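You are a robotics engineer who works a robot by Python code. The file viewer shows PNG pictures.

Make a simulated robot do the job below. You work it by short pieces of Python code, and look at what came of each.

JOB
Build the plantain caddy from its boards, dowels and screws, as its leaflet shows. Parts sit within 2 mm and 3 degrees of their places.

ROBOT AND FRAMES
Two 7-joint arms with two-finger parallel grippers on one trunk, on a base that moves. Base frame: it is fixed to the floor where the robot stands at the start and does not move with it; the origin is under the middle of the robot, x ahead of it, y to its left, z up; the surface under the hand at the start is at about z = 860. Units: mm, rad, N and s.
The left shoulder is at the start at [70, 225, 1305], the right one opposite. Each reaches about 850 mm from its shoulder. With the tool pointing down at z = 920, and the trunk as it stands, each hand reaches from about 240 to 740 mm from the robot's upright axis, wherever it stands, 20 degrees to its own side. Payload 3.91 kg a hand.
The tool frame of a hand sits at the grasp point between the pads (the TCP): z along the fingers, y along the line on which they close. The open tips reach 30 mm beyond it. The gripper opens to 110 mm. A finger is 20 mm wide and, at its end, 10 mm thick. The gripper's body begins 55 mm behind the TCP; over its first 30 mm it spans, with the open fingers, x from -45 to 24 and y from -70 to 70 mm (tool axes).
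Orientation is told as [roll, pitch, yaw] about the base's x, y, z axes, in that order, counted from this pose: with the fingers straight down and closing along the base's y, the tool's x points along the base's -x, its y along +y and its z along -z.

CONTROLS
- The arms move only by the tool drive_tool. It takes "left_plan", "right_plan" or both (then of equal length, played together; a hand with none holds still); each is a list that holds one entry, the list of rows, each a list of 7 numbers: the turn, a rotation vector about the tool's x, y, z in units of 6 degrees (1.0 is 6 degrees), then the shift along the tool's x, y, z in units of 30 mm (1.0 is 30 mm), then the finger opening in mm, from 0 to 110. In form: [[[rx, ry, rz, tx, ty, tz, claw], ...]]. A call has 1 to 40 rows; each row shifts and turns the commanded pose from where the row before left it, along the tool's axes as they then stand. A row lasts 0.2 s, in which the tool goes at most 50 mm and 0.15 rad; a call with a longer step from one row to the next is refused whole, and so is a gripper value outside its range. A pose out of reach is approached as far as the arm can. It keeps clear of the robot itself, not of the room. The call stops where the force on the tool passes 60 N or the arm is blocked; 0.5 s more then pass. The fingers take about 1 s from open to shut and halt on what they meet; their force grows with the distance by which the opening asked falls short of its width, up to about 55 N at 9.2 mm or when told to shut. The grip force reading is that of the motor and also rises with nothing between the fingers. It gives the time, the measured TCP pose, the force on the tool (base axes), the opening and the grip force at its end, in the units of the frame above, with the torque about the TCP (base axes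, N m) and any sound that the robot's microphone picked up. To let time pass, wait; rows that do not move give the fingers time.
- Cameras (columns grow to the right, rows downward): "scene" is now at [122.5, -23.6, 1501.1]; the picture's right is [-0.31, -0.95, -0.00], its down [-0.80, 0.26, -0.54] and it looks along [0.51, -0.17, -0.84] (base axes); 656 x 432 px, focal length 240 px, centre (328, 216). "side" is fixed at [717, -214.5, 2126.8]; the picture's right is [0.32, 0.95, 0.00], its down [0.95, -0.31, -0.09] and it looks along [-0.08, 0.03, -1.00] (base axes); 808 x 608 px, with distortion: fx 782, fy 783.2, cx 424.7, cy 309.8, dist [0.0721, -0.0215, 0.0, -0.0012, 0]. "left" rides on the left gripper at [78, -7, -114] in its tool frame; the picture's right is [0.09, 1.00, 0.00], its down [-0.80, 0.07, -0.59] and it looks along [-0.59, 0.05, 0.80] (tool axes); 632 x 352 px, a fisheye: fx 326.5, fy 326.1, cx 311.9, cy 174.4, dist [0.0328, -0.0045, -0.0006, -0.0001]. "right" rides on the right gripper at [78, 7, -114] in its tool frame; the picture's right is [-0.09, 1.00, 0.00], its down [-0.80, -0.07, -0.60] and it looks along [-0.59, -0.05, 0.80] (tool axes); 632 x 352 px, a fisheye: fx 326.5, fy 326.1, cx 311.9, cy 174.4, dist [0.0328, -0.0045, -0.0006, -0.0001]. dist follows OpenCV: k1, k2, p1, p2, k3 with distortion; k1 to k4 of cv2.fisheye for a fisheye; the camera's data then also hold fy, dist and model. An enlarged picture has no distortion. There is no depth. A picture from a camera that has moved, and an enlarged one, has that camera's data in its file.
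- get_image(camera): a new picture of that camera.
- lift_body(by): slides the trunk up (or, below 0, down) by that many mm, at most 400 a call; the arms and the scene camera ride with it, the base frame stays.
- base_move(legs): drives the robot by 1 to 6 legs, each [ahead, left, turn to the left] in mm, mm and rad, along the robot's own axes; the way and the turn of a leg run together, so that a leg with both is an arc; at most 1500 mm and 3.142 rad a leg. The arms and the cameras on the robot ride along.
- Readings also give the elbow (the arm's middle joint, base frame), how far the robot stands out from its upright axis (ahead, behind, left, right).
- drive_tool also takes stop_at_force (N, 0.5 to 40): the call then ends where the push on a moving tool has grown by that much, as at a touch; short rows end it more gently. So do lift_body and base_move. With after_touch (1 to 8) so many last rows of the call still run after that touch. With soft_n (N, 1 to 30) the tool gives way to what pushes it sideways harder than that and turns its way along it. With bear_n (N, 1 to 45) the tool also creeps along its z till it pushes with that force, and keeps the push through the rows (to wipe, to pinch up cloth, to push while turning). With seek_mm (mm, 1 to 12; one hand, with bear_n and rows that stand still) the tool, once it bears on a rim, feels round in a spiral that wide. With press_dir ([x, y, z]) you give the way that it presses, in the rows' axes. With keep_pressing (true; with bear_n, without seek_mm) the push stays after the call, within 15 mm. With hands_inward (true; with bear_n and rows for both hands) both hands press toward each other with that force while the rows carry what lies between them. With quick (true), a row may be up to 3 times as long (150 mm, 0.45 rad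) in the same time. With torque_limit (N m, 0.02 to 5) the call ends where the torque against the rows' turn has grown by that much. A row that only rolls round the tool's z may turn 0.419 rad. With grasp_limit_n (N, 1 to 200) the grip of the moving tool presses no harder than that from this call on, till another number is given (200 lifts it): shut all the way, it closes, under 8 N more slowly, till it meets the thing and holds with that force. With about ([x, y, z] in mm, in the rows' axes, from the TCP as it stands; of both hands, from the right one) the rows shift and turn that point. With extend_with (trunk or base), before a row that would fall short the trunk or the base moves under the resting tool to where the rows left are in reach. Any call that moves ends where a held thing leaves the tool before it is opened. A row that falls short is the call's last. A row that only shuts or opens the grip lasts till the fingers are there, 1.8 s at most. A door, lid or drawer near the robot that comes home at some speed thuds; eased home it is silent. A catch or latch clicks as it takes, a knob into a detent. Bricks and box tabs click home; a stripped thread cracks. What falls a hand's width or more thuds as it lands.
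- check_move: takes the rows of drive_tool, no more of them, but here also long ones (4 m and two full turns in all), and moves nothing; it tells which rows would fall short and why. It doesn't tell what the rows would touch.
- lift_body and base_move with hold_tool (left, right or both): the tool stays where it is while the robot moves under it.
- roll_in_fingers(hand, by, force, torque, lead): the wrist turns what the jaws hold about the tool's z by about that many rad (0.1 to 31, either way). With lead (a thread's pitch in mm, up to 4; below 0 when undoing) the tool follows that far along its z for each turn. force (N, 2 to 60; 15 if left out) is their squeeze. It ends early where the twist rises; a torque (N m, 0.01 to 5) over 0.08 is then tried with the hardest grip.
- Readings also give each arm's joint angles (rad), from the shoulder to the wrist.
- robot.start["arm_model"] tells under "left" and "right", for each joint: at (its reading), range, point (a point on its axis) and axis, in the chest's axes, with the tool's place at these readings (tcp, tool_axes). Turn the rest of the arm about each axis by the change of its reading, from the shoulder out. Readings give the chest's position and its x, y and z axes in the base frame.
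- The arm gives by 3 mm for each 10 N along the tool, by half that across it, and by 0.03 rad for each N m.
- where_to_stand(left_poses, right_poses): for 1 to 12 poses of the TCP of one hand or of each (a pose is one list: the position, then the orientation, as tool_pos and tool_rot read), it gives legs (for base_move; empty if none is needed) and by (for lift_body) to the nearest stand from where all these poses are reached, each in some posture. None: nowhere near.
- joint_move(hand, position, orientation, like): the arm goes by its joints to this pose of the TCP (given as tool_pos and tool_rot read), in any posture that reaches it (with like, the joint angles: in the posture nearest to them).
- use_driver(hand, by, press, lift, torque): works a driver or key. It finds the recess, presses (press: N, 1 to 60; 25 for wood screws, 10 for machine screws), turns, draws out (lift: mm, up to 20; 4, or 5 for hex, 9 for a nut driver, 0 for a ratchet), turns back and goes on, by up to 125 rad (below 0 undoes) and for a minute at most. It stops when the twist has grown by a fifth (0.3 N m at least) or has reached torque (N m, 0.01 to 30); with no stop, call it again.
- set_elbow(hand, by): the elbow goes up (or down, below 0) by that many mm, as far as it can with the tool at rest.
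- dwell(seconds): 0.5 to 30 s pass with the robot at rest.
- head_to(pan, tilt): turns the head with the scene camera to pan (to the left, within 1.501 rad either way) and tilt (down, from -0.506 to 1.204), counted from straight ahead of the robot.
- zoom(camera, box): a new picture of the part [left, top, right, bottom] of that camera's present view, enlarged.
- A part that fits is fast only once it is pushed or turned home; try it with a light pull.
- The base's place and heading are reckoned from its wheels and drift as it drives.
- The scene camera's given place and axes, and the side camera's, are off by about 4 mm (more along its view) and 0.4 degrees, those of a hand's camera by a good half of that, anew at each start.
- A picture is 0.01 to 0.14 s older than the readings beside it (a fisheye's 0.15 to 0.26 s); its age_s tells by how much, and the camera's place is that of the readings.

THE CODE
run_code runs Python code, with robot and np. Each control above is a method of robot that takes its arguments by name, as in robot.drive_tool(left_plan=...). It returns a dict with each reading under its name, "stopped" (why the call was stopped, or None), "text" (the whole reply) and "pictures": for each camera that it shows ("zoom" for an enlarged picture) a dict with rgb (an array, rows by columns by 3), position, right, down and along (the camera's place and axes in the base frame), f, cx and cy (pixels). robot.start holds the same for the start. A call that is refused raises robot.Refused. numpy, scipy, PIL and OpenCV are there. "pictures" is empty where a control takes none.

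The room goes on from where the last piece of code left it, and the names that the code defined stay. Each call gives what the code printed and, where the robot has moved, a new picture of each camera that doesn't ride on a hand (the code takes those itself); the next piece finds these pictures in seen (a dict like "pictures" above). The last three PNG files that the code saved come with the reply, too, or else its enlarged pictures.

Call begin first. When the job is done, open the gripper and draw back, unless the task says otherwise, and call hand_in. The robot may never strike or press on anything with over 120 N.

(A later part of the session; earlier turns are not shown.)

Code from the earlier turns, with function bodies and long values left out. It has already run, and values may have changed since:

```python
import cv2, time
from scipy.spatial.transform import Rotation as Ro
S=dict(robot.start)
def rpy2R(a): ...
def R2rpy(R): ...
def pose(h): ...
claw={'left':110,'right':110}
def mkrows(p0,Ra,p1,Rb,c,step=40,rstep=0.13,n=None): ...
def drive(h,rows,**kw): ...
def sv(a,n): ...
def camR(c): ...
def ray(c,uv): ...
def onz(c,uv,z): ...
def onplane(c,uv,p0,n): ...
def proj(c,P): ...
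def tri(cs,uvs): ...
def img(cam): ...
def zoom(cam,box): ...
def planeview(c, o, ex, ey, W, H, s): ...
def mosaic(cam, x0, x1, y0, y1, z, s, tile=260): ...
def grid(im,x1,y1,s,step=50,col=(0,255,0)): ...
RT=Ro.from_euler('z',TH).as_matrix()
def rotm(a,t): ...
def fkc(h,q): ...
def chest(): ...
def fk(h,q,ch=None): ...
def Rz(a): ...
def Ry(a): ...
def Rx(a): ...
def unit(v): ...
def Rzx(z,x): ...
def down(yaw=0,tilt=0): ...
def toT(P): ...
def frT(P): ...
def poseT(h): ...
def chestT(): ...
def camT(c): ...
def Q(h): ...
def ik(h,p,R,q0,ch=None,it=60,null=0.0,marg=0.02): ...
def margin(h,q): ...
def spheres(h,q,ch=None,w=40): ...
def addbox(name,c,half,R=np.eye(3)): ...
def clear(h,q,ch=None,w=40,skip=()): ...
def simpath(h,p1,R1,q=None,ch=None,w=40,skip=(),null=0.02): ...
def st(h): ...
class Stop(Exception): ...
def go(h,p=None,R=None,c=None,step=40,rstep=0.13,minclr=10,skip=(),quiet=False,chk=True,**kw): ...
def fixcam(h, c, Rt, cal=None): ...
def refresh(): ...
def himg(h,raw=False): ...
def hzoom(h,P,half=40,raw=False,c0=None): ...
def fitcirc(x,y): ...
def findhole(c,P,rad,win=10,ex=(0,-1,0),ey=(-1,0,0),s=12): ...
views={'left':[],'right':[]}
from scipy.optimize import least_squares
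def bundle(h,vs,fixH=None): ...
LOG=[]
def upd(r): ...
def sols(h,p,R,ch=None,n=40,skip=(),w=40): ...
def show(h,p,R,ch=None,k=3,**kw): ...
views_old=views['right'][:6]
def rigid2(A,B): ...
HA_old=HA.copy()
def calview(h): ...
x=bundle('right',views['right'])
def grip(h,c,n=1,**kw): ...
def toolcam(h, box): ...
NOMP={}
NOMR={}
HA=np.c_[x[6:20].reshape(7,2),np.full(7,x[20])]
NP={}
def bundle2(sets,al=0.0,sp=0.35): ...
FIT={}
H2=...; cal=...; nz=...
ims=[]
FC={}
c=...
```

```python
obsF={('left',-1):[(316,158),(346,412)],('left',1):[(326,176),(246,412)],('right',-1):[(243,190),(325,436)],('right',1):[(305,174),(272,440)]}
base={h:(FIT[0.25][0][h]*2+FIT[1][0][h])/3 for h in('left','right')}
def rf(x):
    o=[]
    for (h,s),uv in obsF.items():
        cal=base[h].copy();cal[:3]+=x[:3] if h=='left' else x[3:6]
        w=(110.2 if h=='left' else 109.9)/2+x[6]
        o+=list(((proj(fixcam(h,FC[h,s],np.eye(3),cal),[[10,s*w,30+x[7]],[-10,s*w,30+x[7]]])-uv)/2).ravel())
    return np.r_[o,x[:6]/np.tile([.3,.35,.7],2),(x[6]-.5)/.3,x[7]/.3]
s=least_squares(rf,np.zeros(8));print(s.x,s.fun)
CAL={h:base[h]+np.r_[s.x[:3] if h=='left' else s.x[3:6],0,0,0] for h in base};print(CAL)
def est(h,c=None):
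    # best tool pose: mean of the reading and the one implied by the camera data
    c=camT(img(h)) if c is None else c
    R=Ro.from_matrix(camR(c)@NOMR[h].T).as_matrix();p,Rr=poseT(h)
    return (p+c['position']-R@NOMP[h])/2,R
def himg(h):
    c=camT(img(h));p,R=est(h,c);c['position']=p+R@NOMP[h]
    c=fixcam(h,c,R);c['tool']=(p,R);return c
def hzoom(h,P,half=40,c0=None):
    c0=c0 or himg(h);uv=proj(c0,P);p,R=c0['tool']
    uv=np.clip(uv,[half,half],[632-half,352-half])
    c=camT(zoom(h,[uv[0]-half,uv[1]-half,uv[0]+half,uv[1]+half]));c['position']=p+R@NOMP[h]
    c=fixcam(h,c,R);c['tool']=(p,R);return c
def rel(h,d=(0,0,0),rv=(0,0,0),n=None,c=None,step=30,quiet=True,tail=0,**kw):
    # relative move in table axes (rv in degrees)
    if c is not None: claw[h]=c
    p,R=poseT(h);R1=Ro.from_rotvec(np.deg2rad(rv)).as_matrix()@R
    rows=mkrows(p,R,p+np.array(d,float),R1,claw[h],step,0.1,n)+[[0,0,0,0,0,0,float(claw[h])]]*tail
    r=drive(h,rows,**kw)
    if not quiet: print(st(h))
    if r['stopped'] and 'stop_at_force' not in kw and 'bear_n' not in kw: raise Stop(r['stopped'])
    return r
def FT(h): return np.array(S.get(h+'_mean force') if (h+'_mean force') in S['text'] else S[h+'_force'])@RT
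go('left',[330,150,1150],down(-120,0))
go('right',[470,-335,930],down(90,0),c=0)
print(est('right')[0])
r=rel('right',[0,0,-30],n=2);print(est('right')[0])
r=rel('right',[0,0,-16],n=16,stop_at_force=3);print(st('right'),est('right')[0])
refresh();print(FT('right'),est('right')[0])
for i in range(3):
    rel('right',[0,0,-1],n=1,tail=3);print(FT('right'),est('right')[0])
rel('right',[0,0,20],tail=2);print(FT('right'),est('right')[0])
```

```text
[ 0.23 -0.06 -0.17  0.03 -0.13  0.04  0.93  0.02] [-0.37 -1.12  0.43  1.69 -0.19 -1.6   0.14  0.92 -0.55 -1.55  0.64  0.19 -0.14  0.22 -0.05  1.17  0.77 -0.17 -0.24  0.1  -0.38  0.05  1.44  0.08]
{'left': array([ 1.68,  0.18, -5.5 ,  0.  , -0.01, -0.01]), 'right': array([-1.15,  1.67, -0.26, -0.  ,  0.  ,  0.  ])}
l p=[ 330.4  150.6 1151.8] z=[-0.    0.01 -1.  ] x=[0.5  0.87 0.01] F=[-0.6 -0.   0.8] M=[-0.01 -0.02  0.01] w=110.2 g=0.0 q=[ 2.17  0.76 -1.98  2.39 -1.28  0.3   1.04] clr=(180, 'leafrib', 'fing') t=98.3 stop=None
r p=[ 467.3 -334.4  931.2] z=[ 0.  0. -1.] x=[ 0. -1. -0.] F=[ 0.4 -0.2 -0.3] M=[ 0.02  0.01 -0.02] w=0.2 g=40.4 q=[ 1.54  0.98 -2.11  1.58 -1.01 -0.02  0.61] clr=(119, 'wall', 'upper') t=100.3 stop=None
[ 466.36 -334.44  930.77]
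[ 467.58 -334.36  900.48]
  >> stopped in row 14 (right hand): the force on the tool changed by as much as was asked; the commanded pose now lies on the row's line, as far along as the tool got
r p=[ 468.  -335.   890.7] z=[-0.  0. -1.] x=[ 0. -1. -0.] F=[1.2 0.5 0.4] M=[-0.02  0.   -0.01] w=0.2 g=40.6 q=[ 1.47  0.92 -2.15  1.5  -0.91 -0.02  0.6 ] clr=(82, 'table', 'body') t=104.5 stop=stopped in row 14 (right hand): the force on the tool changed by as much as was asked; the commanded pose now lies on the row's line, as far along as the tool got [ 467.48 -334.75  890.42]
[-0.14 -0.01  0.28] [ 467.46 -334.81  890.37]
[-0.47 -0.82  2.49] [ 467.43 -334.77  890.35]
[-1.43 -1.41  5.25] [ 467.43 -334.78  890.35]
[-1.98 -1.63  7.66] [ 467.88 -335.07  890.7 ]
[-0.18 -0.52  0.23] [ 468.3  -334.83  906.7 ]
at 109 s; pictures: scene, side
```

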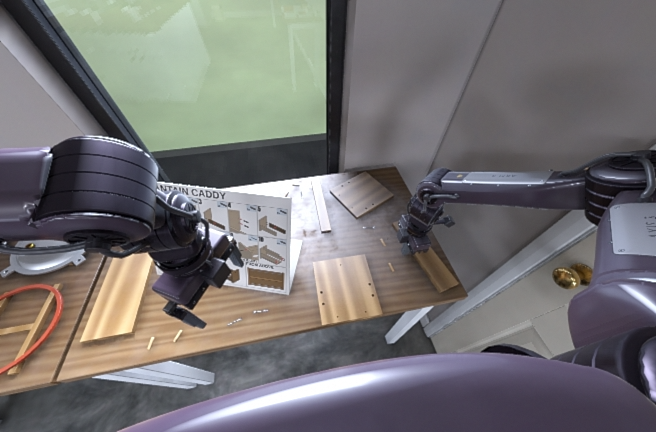

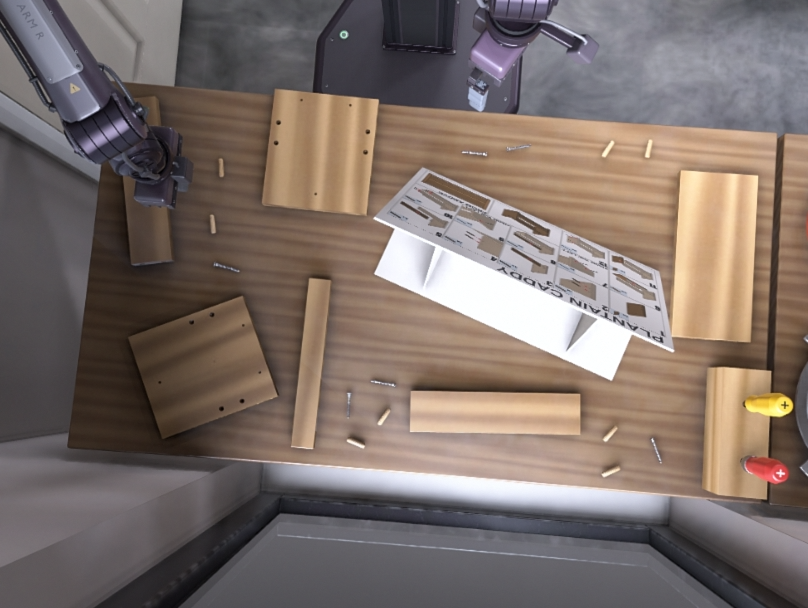

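```python
ZT=860.4
def topview(c,P,win,s):
    o=np.array(P,float)+[win,win,0]
    im,m=planeview(c,o,[0,-1,0],[-1,0,0],2*win,2*win,s)
    return im,m,(lambda uv:o+np.array([-uv[1]/s,-uv[0]/s,0])),(lambda X:np.array([(o[1]-X[1])*s,(o[0]-X[0])*s]))
def findrod(c,P,L,D,win=35,s=6,angs=None):
    im,m,toW,toI=topview(c,P,win,s)
    g=cv2.GaussianBlur(np.log(im.astype(np.float32)+20),(0,0),1.0)
    n=im.shape[0];best=(-1,)
    def score(a):
        M=cv2.getRotationMatrix2D((n/2,n/2),a,1);gr=cv2.warpAffine(g,M,(n,n),borderMode=cv2.BORDER_REPLICATE)
        gy=np.gradient(gr,axis=0);gx=np.gradient(gr,axis=1)
        ey=np.linalg.norm(cv2.blur(gy,(int((L-5)*s),1)),axis=2);ex=np.linalg.norm(cv2.blur(gx,(1,int(D*.4*s)|1)),axis=2)
        d=int(round(D/2*s));l=int(round(L/2*s))
        ex=cv2.dilate(ex,np.ones((1,7)))*0.5+ex*0.5
        sc=np.sqrt(np.roll(ey,d,0)*np.roll(ey,-d,0))+0.5*np.sqrt(np.roll(ex,l,1)*np.roll(ex,-l,1))
        sc[:d+2]=0;sc[-d-2:]=0;sc[:,:l+2]=0;sc[:,-l-2:]=0
        v,u=np.unravel_index(sc.argmax(),sc.shape);return sc.max(),a,cv2.invertAffineTransform(M)@[u,v,1]
    best=max((score(a) for a in (np.arange(0,180,3) if angs is None else angs)),key=lambda t:t[0])
    best=max((score(a) for a in best[1]+np.arange(-3,3.1,0.5)),key=lambda t:t[0])
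    _,a,uv=best;di=np.array([np.cos(np.deg2rad(a)),np.sin(np.deg2rad(a))])
    X=toW(uv);d=unit(toW(uv+di)-X);nn=np.cross([0,0,1],d)
    im=im.copy();cv2.polylines(im,[np.int32([toI(X+d*L/2*i+nn*D/2*j)*16 for i,j in((1,1),(1,-1),(-1,-1),(-1,1))])],True,(0,255,0),1,cv2.LINE_AA,4)
    return X,d,im
def settle(h,p,R,tol=0.7,n=2,**kw):
    for i in range(n):
        pe,Re=est(h);d=np.array(p)-pe;rv=np.rad2deg(Ro.from_matrix(R@Re.T).as_rotvec())
        if np.linalg.norm(d)<tol and np.linalg.norm(rv)<0.25: break
        rel(h,d,rv,tail=1,**kw)
    return est(h)
go('right',[435,-285,935],down(180,0),c=30)
c=hzoom('right',[425,-284,ZT+4],50)
X,d,im=findrod(c,[425,-284,ZT+4],30,8);print(X,d)
sv(im,'z1.png');sv(c['rgb'],'z2.png')
```

```text
r p=[ 434.3 -284.1  935.9] z=[-0. -0. -1.] x=[ 1.  0. -0.] F=[0.2 0.2 0.2] M=[-0.01 -0.05 -0.04] w=30.1 g=0.1 q=[ 1.6   0.95 -2.16  1.77 -1.01 -0.09 -0.77] clr=(124, 'wall', 'upper') t=111.5 stop=None
[ 428.06 -277.56  864.4 ] [-0.98 -0.21  0.  ]
at 112 s; pictures: scene, side, z1.png, z2.png
```

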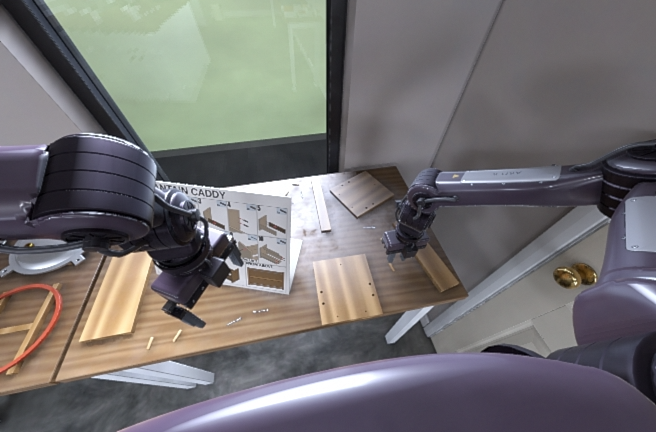

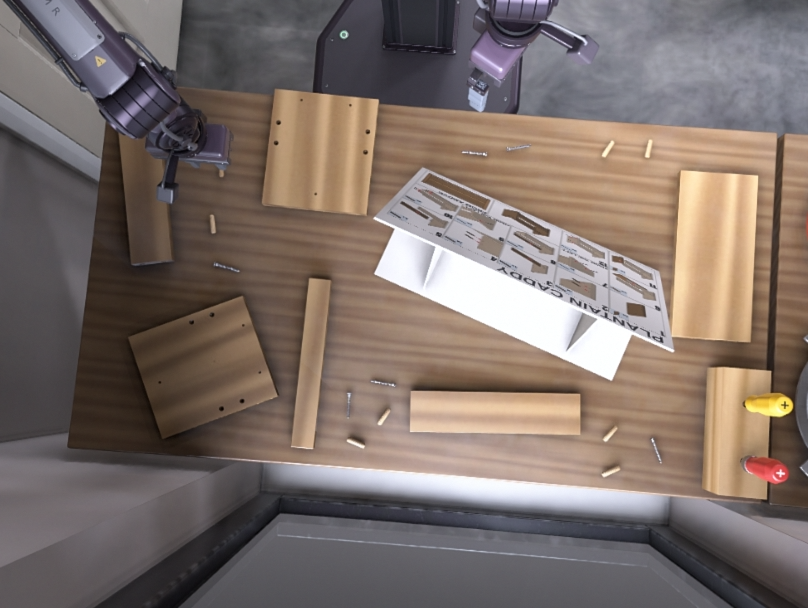

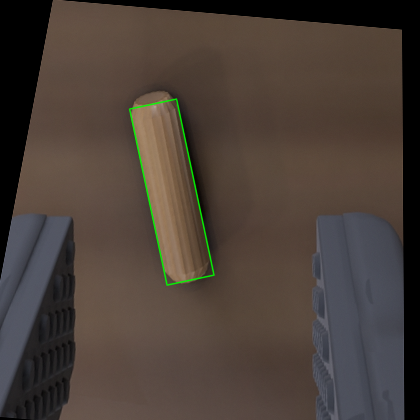

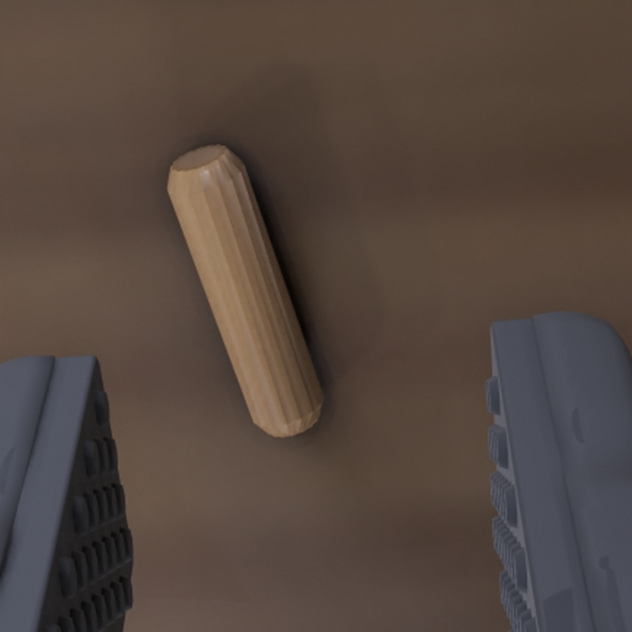

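```python
def pickrod(h,X,xdir,off,gap=0.7,w=22):
    xdir=unit([xdir[0],xdir[1],0]);R=Rzx([0,0,-1],xdir);p=np.array([X[0],X[1],ZT+30])+xdir*off
    go(h,p+[0,0,12],R,c=w,quiet=True);pe,_=settle(h,p+[0,0,12],R)
    d=p-pe;d[2]-=2
    r=rel(h,d,n=7,stop_at_force=3)
    if not r['stopped']: r=rel(h,[0,0,-3],n=3,stop_at_force=3)
    print('touch',est(h)[0],bool(r['stopped']))
    rel(h,[0,0,gap],n=1)
    grip(h,0);print('grip',S[h+'_gripper_width'],S[h+'_grasp_force'],FT(h))
    rel(h,[0,0,40],n=3,tail=1);print(st(h))
_upd=upd
def upd(r):
    for k,v in r.items():
        if k not in('pictures',): S[k]=v
    LOG.append(r['text'])
    known=('clock','left_','right_','trunk travel','robot x','stands out','chest ','head pan','left joints allow','right joints allow')
    ex=[l for l in r['text'].split('\n') if not l.startswith(known) and 'changed by as much as was asked' not in l]
    if ex: print('  >>',' | '.join(ex))
    return r
def st(h):
    p,R=poseT(h);s=S['stopped']
    return f"{h[0]} p={np.round(p,1)} z={np.round(R[:,2],3)} x={np.round(R[:,0],3)} F={np.round(FT(h),1)} M={np.round(np.array(S[h+'_moment'])@RT,2)} w={S[h+'_gripper_width']} g={S[h+'_grasp_force']} q={Q(h)} clr={clear(h,Q(h))}"+(' STOP '+s[:40] if s else '')
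def tcam(h,P=(0,0,30),half=45):
    # own camera in tool frame, calibrated
    c0=dict(img(h));c0['position']=NOMP[h];c0['right'],c0['down'],c0['along']=NOMR[h].T
    c0=fixcam(h,c0,np.eye(3));uv=np.clip(proj(c0,P),[half,half],[632-half,352-half])
    return fixcam(h,toolcam(h,[uv[0]-half,uv[1]-half,uv[0]+half,uv[1]+half]),np.eye(3))
def drawcyl(im,c,A,B,r,col=(0,255,0)):
    A=np.array(A,float);B=np.array(B,float);d=unit(B-A);n=unit(np.cross(d,A-c['position']));m=np.cross(d,n)
    t=np.linspace(0,2*np.pi,25)[:,None]
    for E in(A,B): cv2.polylines(im,[np.int32(proj(c,E+r*(n*np.cos(t)+m*np.sin(t)))*16)],True,col,1,cv2.LINE_AA,4)
    for s in(1,-1): cv2.polylines(im,[np.int32(proj(c,[A+s*r*n,B+s*r*n])*16)],False,col,1,cv2.LINE_AA,4)
    return im
def bright(im,g=0.7): return (255*(im/255.)**g).astype(np.uint8)
pickrod('right',X,-d,13.5)
c=tcam('right',(-8,0,26));sv(drawcyl(bright(c['rgb']),c,[2,0,26.7],[-28,0,26.7],4),'z1.png')
```

```text
touch [ 442.32 -276.08  890.32] True
grip 5.8 55.3 [-0.19  0.33  0.07]
r p=[ 443.7 -275.9  930.7] z=[ 0. -0. -1.] x=[0.98 0.2  0.  ] F=[1.1 0.  0.2] M=[ 0.02  0.01 -0.02] w=5.8 g=54.9 q=[ 1.55  0.92 -2.12  1.73 -1.01 -0.1  -0.98] clr=(123, 'table', 'body')
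at 119 s; pictures: scene, side, z1.png
```

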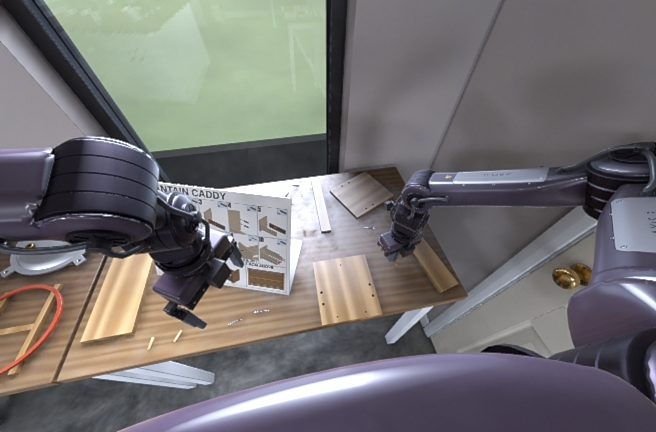

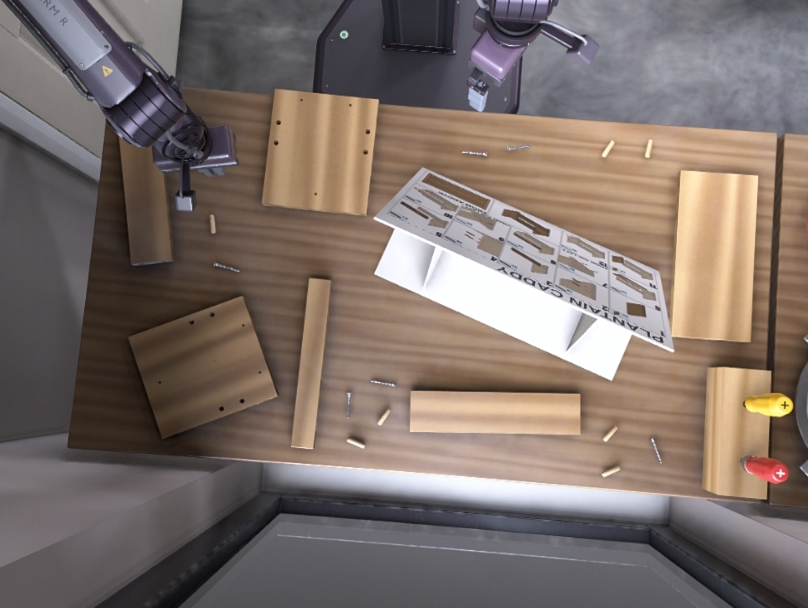

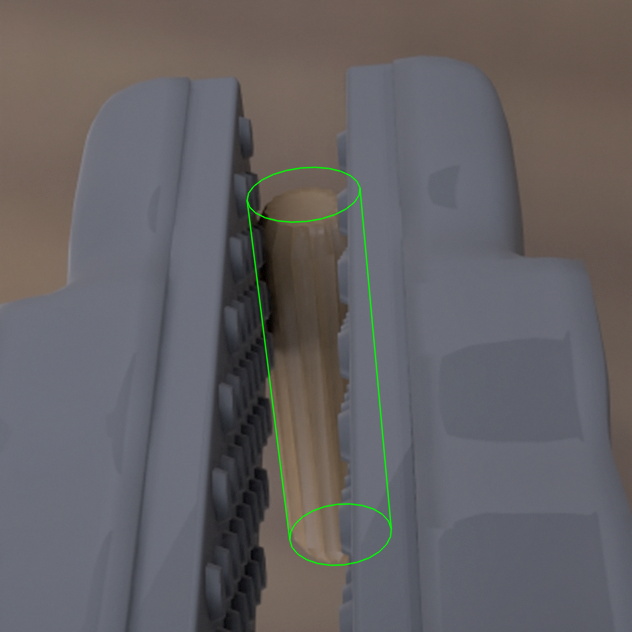

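```python
HO=np.array([370,-30,1040.])
def ho_setup(g,rcv,HO=HO):
    sg=1 if g=='right' else -1
    Rg=down(90*sg,45);Rr=down(-90*sg,45)
    go(g,HO-Rg@[-13,0,26.7],Rg)
    go(rcv,HO-Rr@[0,0,30+45],Rr,c=24)
    return Rg,Rr
Rg,Rr=ho_setup('right','left')
def ho_look(g,rcv):
    pg,Rg_=est(g);c=hzoom(rcv,pg+Rg_@[-18,0,26.7],36)
    im=drawcyl(bright(c['rgb']),c,pg+Rg_@[1.4,0,26.7],pg+Rg_@[-28.6,0,26.7],4)
    return c,im,pg,Rg_
c,im,pg,Rg_=ho_look('right','left');sv(im,'z1.png')
```

```text
r p=[ 368.5  -59.7 1047.9] z=[-0.01  0.71 -0.71] x=[ 0.   -0.71 -0.71] F=[ 0.4 -0.3  0.5] M=[ 0.02 -0.01 -0.03] w=5.8 g=55.5 q=[ 1.23  1.1  -1.65  2.15 -0.67  0.12  0.94] clr=(99, 'wall', 'upper')
l p=[ 370.6   21.9 1092.8] z=[-0.   -0.7  -0.71] x=[-0.    0.71 -0.7 ] F=[-0.1  0.2  1.3] M=[ 0.03  0.   -0.02] w=24.6 g=0.1 q=[ 1.66  0.94 -1.98  2.2  -0.53  0.13  1.21] clr=(98, 'leaf', 'fing')
at 126 s; pictures: scene, side, z1.png
```

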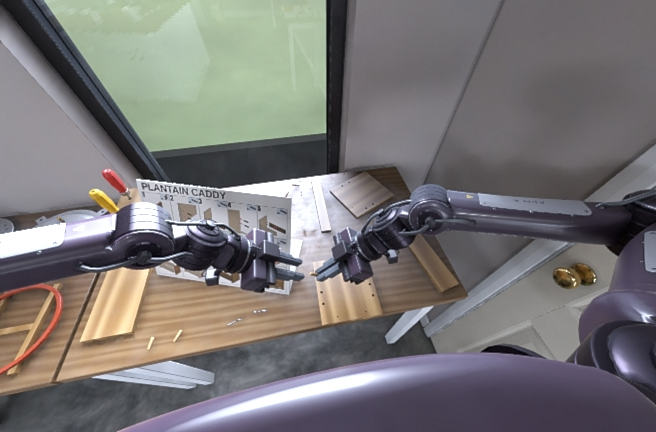

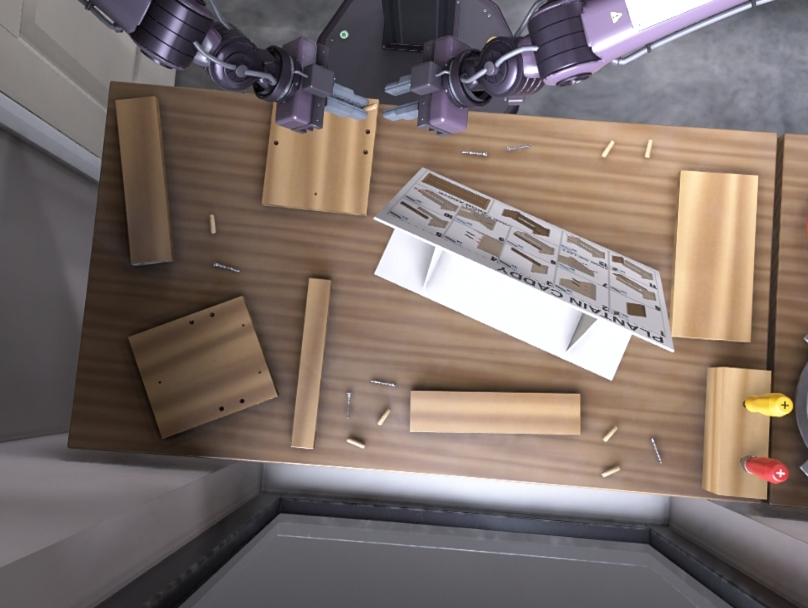

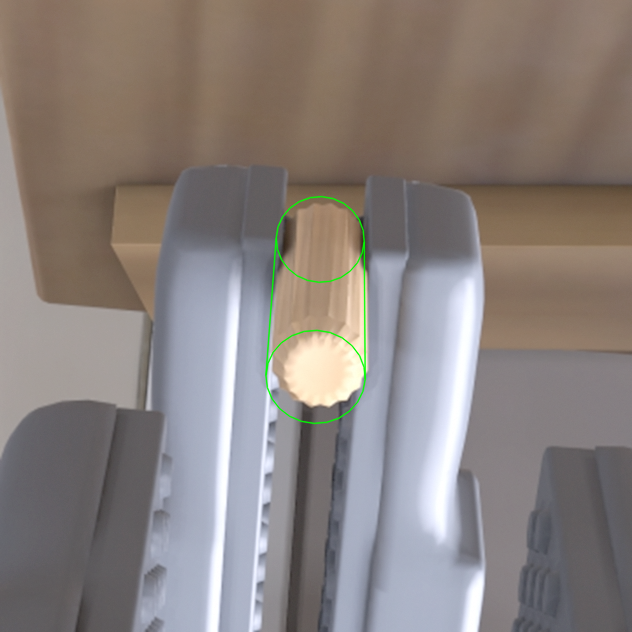

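```python
def ho_take(g,rcv):
    pg,Rg_=est(g);Rr_=np.array([Rg_[:,2],-Rg_[:,1],Rg_[:,0]]).T
    tgt=pg+Rg_@[-13.5,0,26.5]-Rr_@[0,0,30]
    pe,Re=est(rcv)
    r=rel(rcv,tgt-pe,np.rad2deg(Ro.from_matrix(Rr_@Re.T).as_rotvec()),n=6,stop_at_force=4)
    if r['stopped']: raise Stop('touched in handover')
    pe,Re=est(rcv);pg2,_=est(g);e=tgt+(pg2-pg)/2-pe
    if abs(e@Rr_[:,1])>0.8: rel(rcv,Rr_[:,1]*(e@Rr_[:,1])*0.7,tail=1)
    grip(rcv,0);print('both',S[rcv+'_gripper_width'],FT(rcv),FT(g))
    grip(g,24)
    rel(g,Rg_@[25,0,-10],n=2,tail=1);print(st(rcv))
def two(cs,fn):
    return np.hstack([fn(bright(c['rgb']),c) for c in cs])
ho_take('right','left')
def look_inhand(rcv,g):
    ca=hzoom(rcv,(lambda p,R:p+R@[0,0,32])(*est(rcv)),36);p,R=ca['tool']
    cb=hzoom(g,p+R@[0,0,32],36)
    return ca,cb,p,R
ca,cb,p,R=look_inhand('left','right')
sv(two([ca,cb],lambda im,c:drawcyl(im,c,p+R@[0,0,15],p+R@[0,0,45],4)),'z1.png')
```

```text
both 6.1 [-0.13 -0.04  0.38] [ 0.28 -0.29 -0.31]
l p=[ 368.2   -9.1 1061.4] z=[ 0.   -0.71 -0.7 ] x=[-0.    0.7  -0.71] F=[-0.2  0.6  0. ] M=[-0.01 -0.01 -0.01] w=6.1 g=54.6 q=[ 1.58  0.81 -2.02  2.13 -0.44  0.05  1.2 ] clr=(88, 'leaf', 'body')
at 132 s; pictures: scene, side, z1.png
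```

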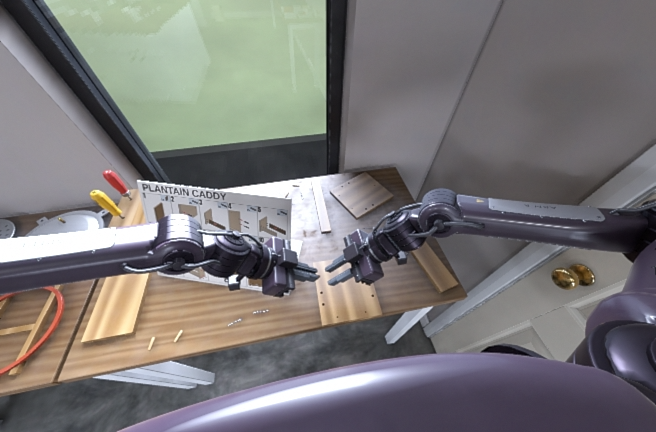

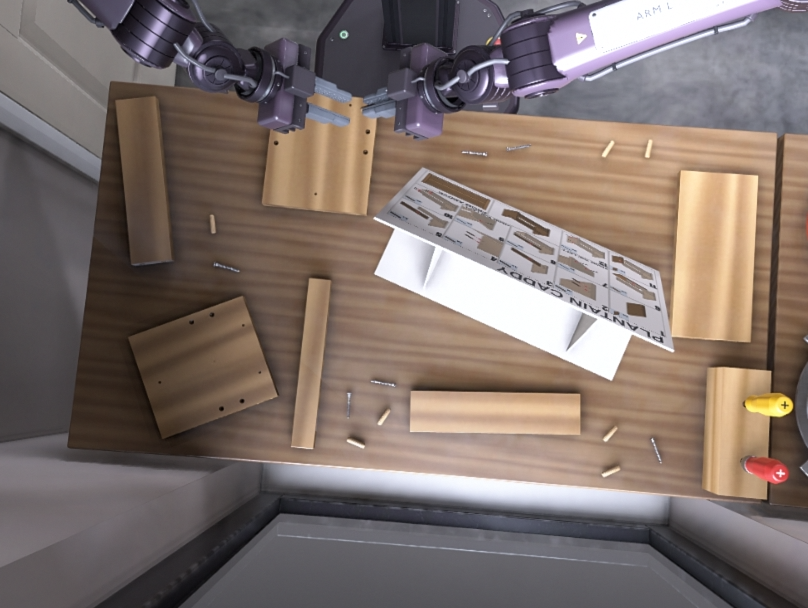

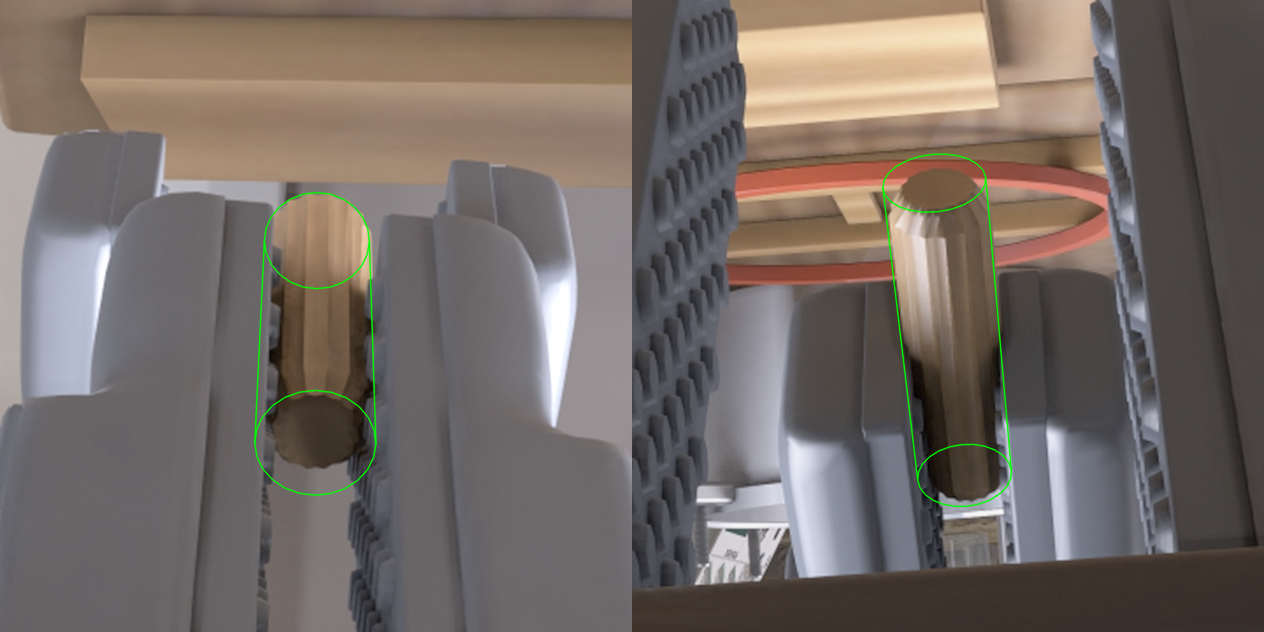

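```python
def holeview(h,P,rad,win=8,half=36):
    c=hzoom(h,P,half);X,r,e,im=findhole(c,P,rad,win)
    if e>0.12 or abs(r-rad)>0.4:
        sv(im,'bad.png');sv(c['rgb'],'bad2.png');raise Stop(f'hole not found {r} {e}')
    return X,c
def over_hole(h,P,R,tip,rad=3.95,hgt=25):
    P=np.array(P,float);go(h,P+[0,0,hgt]-R@tip,R,quiet=True)
    pe,Re=est(h);rel(h,(0,0,0),np.rad2deg(Ro.from_matrix(R@Re.T).as_rotvec()),tail=2)
    for i in range(3):
        X,c=holeview(h,P,rad);p,Re=c['tool'];T=p+Re@tip;e=X-T;print('hole',X,'err',e)
        if np.hypot(*e[:2])<0.3 or i==2: break
        rel(h,[e[0],e[1],0],tail=2)
    return X,e
go('right',[420,-270,1000],down(150,0))
tip=np.array([1.0,0,45.])
ZP=876.5
X,e=over_hole('left',[351.8,-45,ZP],down(-90,0),tip)
rel('left',[e[0],e[1],e[2]+3],n=4,tail=1)
c=hzoom('left',X,36);sv(bright(c['rgb']),'z1.png')
r=rel('left',[0,0,-12],n=12,stop_at_force=6);p,R=est('left');print(st('left'),p+R@tip)
```

```text
r p=[ 418.9 -269.4  998.9] z=[-0. -0. -1.] x=[ 0.87 -0.5   0.  ] F=[ 0.7 -0.2  0. ] M=[-0.01 -0.04  0.  ] w=24.1 g=0.0 q=[ 1.53  1.06 -1.86  1.93 -1.27 -0.13 -0.19] clr=(106, 'wall', 'upper')
hole [352.13 -43.98 876.5 ] err [ -1.07   0.18 -24.35]
hole [351.28 -45.07 876.5 ] err [  0.23  -0.64 -25.13]
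hole [351.33 -45.08 876.5 ] err [  0.33  -0.66 -25.02]
l p=[352.2 -46.1 915.4] z=[ 0.    0.01 -1.  ] x=[-0.    1.    0.01] F=[0.7 0.1 0. ] M=[-0.06  0.01  0.01] w=6.1 g=55.4 q=[ 1.48 -0.04 -2.12  1.6  -1.03 -0.11  1.63] clr=(67, 'leaf', 'body') STOP stopped in row 12 (left hand): the force [352.11 -45.33 870.75]
at 144 s; pictures: scene, side, z1.png
```

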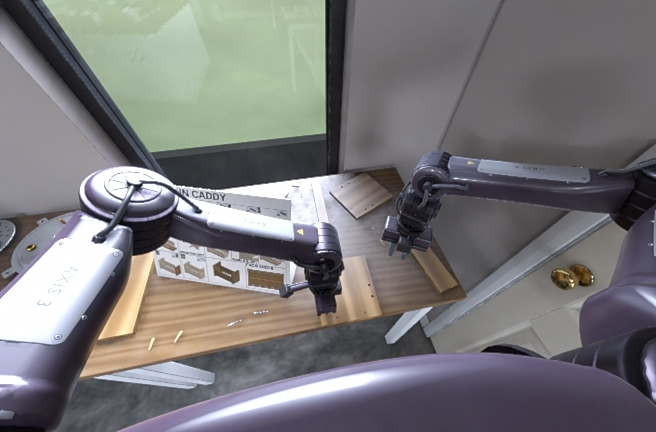

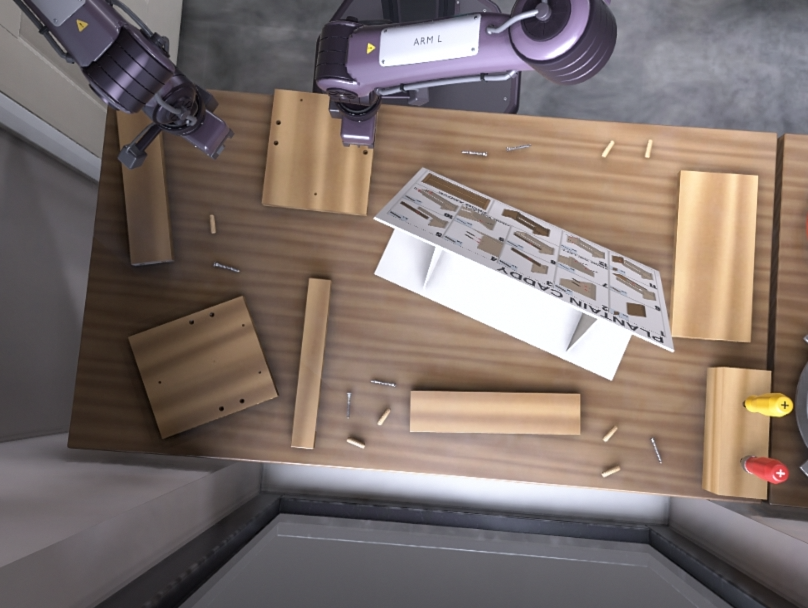

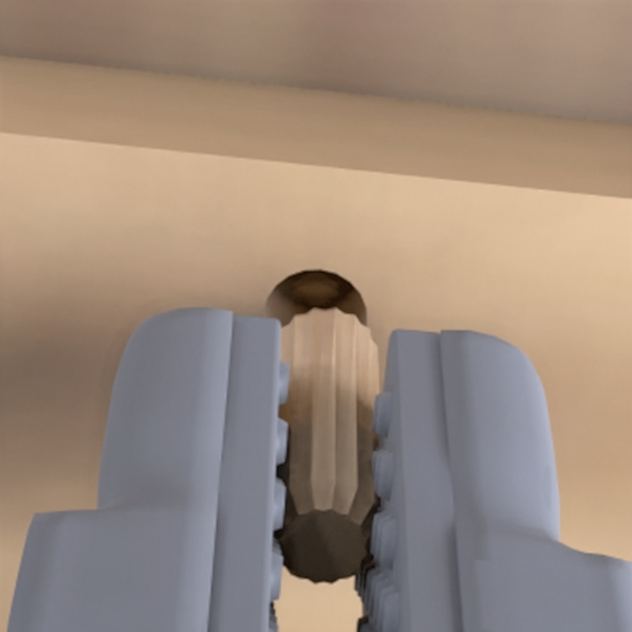

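```python
for i in range(10):
    rel('left',[0,0,-2],n=1,tail=2);p,R=est('left');F=FT('left');print(np.round(p+R@tip,1),F)
    if F[2]>42 or p[2]-30<ZP+0.7: break
c=tcam('left',(0,0,32),36);sv(drawcyl(bright(c['rgb']),c,[1,0,15],[1,0,45],4),'z1.png')
```

```text
[352.1 -45.3 870.7] [-0.28  1.53  4.58]
[352.  -45.2 870.5] [-0.87  2.72  9.18]
[352.6 -45.8 869.3] [-1.21  1.95 10.98]
[353.  -45.5 867.7] [-1.67  2.26 13.94]
[351.6 -45.1 867.3] [-2.03  2.37 15.69]
[352.6 -45.7 865.8] [-1.78  3.14 19.15]
[352.8 -46.2 864.8] [-2.24  3.49 22.67]
[352.9 -46.3 864.6] [-2.46  3.46 25.38]
[352.4 -46.7 862.1] [-2.56  3.21 25.08]
at 150 s; pictures: scene, side, z1.png
```

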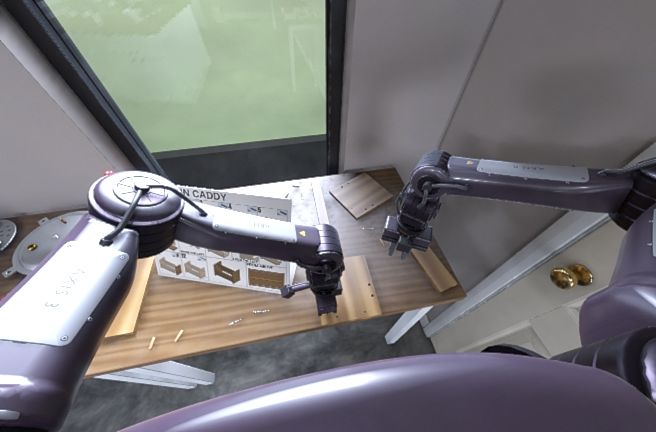

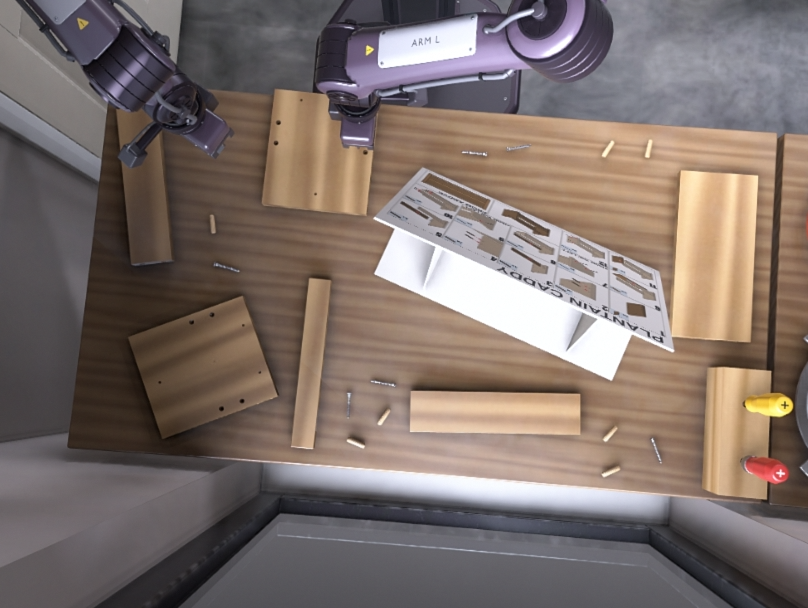

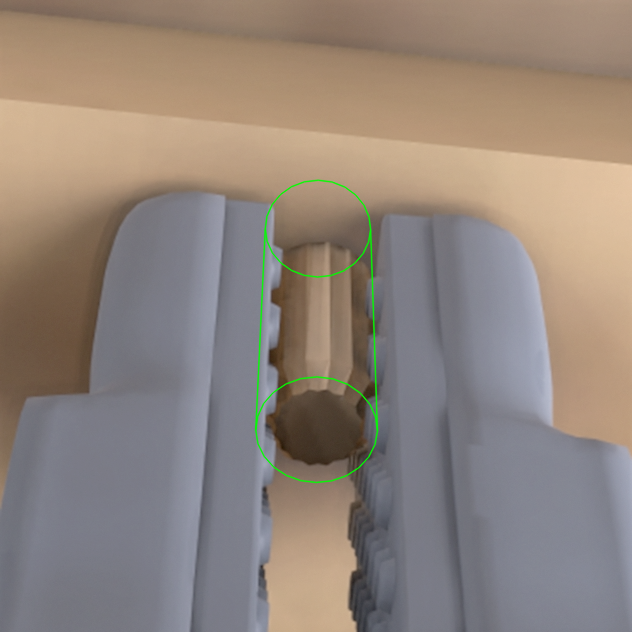

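```python
print(onplane(c,(322,243),[5,0,0],[1,0,0]),onplane(c,(321,428),[0,0,15],[0,0,1]))
def szoom(P,w=109,cam='scene'):
    c0=camT(img(cam));uv=proj(c0,P);H_,W_=c0['rgb'].shape[:2];hh=w*H_/W_
    uv=np.clip(uv,[w/2,hh/2],[W_-w/2,H_-hh/2])
    return camT(zoom(cam,[uv[0]-w/2,uv[1]-hh/2,uv[0]+w/2,uv[1]+hh/2]))
z=szoom([352,-45,880],60);sv(bright(z['rgb']),'z1.png')
print(st('left'))
```

```text
[ 5.   -0.02 34.4 ] [ 1.18  0.31 15.  ]
l p=[351.7 -47.6 907.7] z=[ 0.    0.01 -1.  ] x=[-0.    1.    0.01] F=[-2.6  3.2 25.1] M=[0.15 0.06 0.01] w=6.1 g=54.6 q=[ 1.46 -0.06 -2.13  1.56 -1.02 -0.11  1.61] clr=(67, 'leaf', 'body')
at 150 s; pictures: z1.png
```

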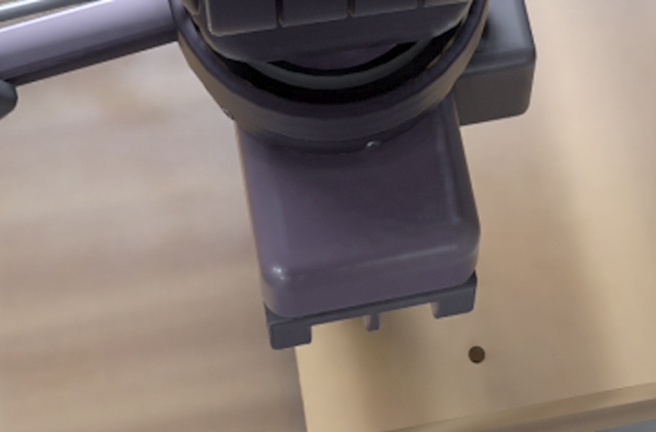

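```python
ims=[]
for i in range(4):
    rel('left',[0,0,-2],n=1,tail=3);p,R=est('left');F=FT('left');print(np.round(p+R@tip,1),F)
    c=tcam('left',(0,0,32),36);ims.append(drawcyl(bright(c['rgb']),c,[1,0,15],[1,0,45],4)[150:520,180:460])
    if F[2]>42: break
sv(np.hstack(ims),'z1.png')
```

```text
[352.6 -46.3 861. ] [-2.81  2.43 25.26]
[352.6 -46.3 861. ] [-3.05  3.26 30.15]
[352.6 -46.4 861. ] [-3.9   4.07 35.53]
[352.6 -46.4 861. ] [-4.1   5.33 41.05]
at 154 s; pictures: scene, side, z1.png
```

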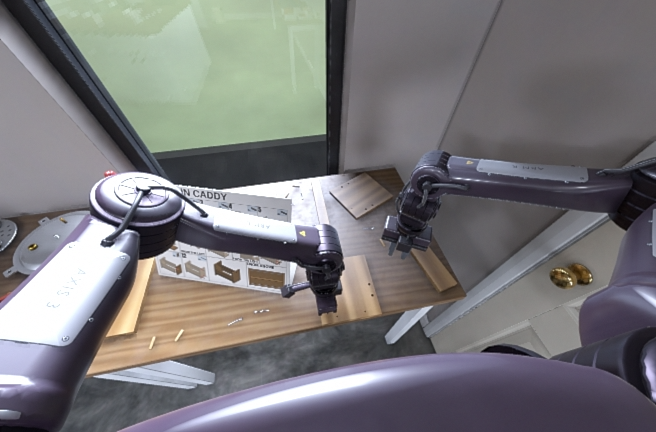

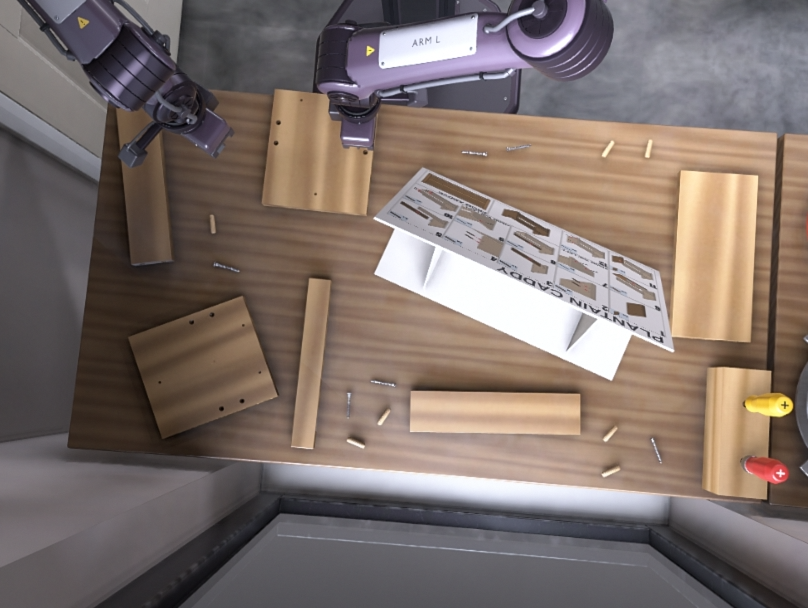

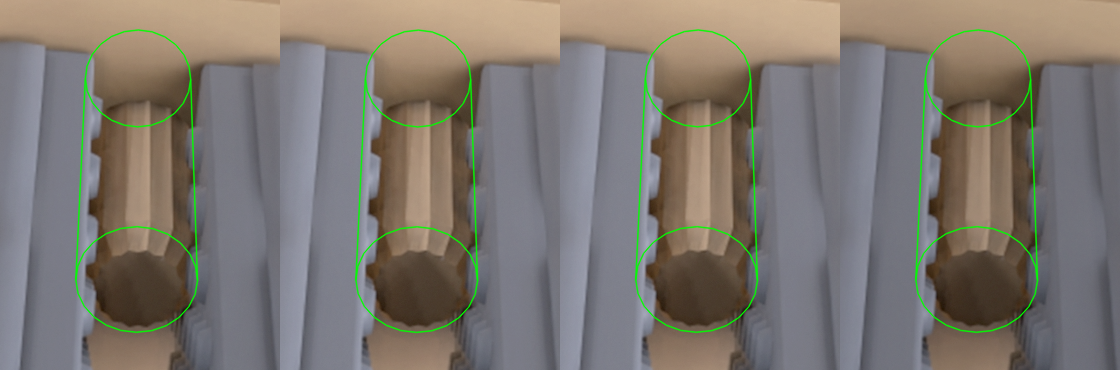

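```python
def unload(h,k=2.6):
    for i in range(3):
        F=FT(h)
        if abs(F[2])<2.5: break
        rel(h,[0,0,F[2]/k*0.95],n=2,tail=3)
    return FT(h)
print(unload('left'),est('left')[0])
grip('left',24);rel('left',[0,0,45],n=3,tail=2)
c=hzoom('left',[352,-45,885],40);X5,_=holeview('left',[385.7,-45.5,ZP],3.95);print(X5)
X3=X5+(H2[1][3]-H2[1][5])
sv(drawcyl(bright(c['rgb']),c,X3,X3+[0,0,18],4),'z1.png')
go('left',[350,80,1080],down(-90,30))
go('right',[525,-283,935],down(190,0),c=30)
c=hzoom('right',[521,-282,ZT+4],50)
X,d,im=findrod(c,[521,-282,ZT+4],30,8);print(X,d);sv(im,'z2.png')
```

```text
[-0.81 -0.89  2.2 ] [353.23 -47.71 905.84]
[386.21 -44.75 876.5 ]
l p=[ 349.5   80.6 1080.1] z=[ 0.   -0.5  -0.86] x=[ 0.    0.86 -0.5 ] F=[0.  0.2 0.2] M=[ 0.    0.   -0.03] w=23.9 g=0.0 q=[ 1.74  0.99 -2.02  2.29 -0.78  0.04  1.22] clr=(113, 'leafrib', 'fing')
r p=[ 523.4 -280.1  935.7] z=[-0.  0. -1.] x=[ 0.98  0.17 -0.  ] F=[ 0.  -0.1 -0.6] M=[0.03 0.01 0.01] w=30.2 g=0.1 q=[ 1.47  0.76 -1.97  1.37 -1.09  0.02 -1.1 ] clr=(128, 'table', 'body')
[ 521.61 -283.91  864.4 ] [-0.97 -0.22  0.  ]
at 160 s; pictures: scene, side, z1.png, z2.png
```

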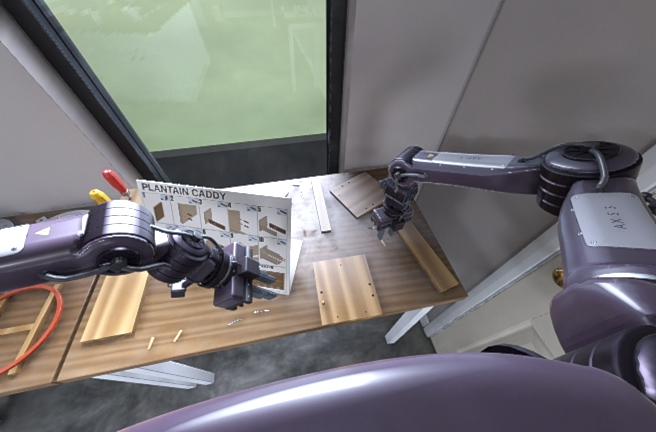

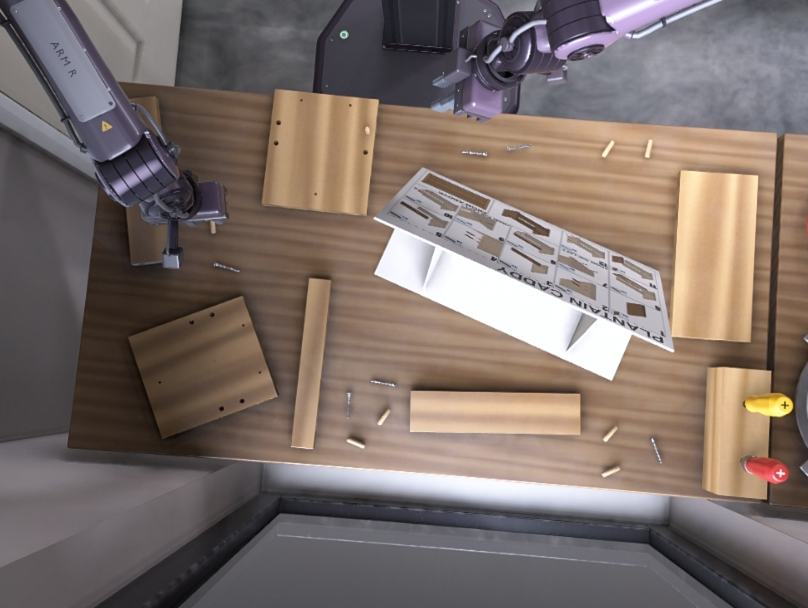

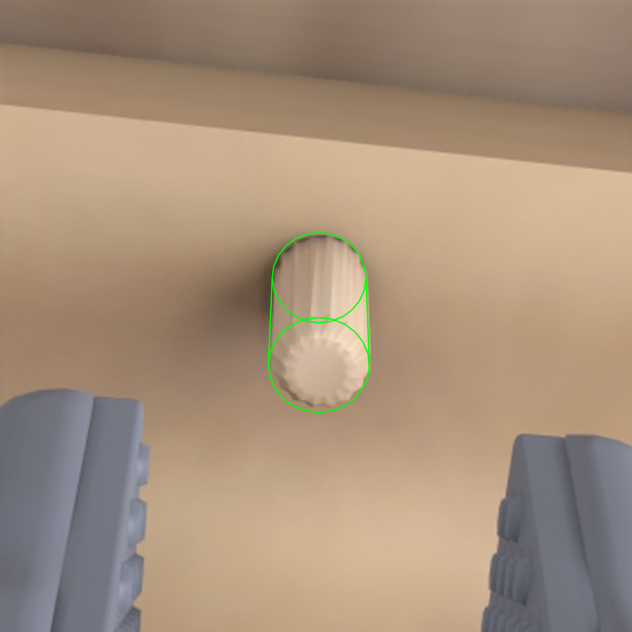

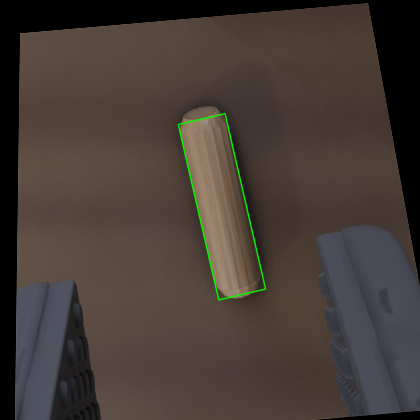

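```python
def touchz(h,xy,R,z0,dz=14):
    go(h,[xy[0],xy[1],z0+30+8],R,c=0,quiet=True)
    r=rel(h,[0,0,-dz-8],n=int(dz+8),stop_at_force=3)
    rel(h,[0,0,-1],tail=3);z=est(h)[0][2]-30;print(h,'touch',z,S[h+'_tool_pos'][2]-30,FT(h),bool(r['stopped']))
    rel(h,[0,0,50],n=3);return z
go('right',[480,-220,960],down(150,0),quiet=True)
touchz('right',[420,-150],down(150,0),876.5);touchz('right',[380,-150],down(150,0),876.5)
go('right',[480,-300,980],down(180,0),quiet=True)
go('left',[400,-70,980],down(-90,0),quiet=True)
touchz('left',[400,-90],down(-90,0),876.5);touchz('left',[360,-100],down(-90,0),876.5)
go('left',[345,30,960],down(-90,0),quiet=True)
touchz('left',[340,30],down(-90,0),860.4)
go('left',[350,80,1080],down(-90,30),c=24)
```

```text
right touch 876.089367897343 875.4 [-0.35  0.14  0.78] True
right touch 875.9914490670983 875.8 [0.4  0.52 1.08] True
left touch 874.9191328533387 874.9 [-0.16  1.28  2.21] True
left touch 875.3614605484347 875.8 [-0.06 -0.34  1.44] True
left touch 860.292094425171 860.9 [-0.29 -0.04  1.39] True
l p=[ 348.9   82.6 1080.1] z=[ 0.   -0.5  -0.86] x=[ 0.    0.86 -0.5 ] F=[0.3 0.1 0.6] M=[ 0.04 -0.02 -0.03] w=24.1 g=0.1 q=[ 1.62  1.02 -1.89  2.28 -0.85  0.03  1.19] clr=(114, 'leafrib', 'fing')
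at 201 s; pictures: scene, side
```

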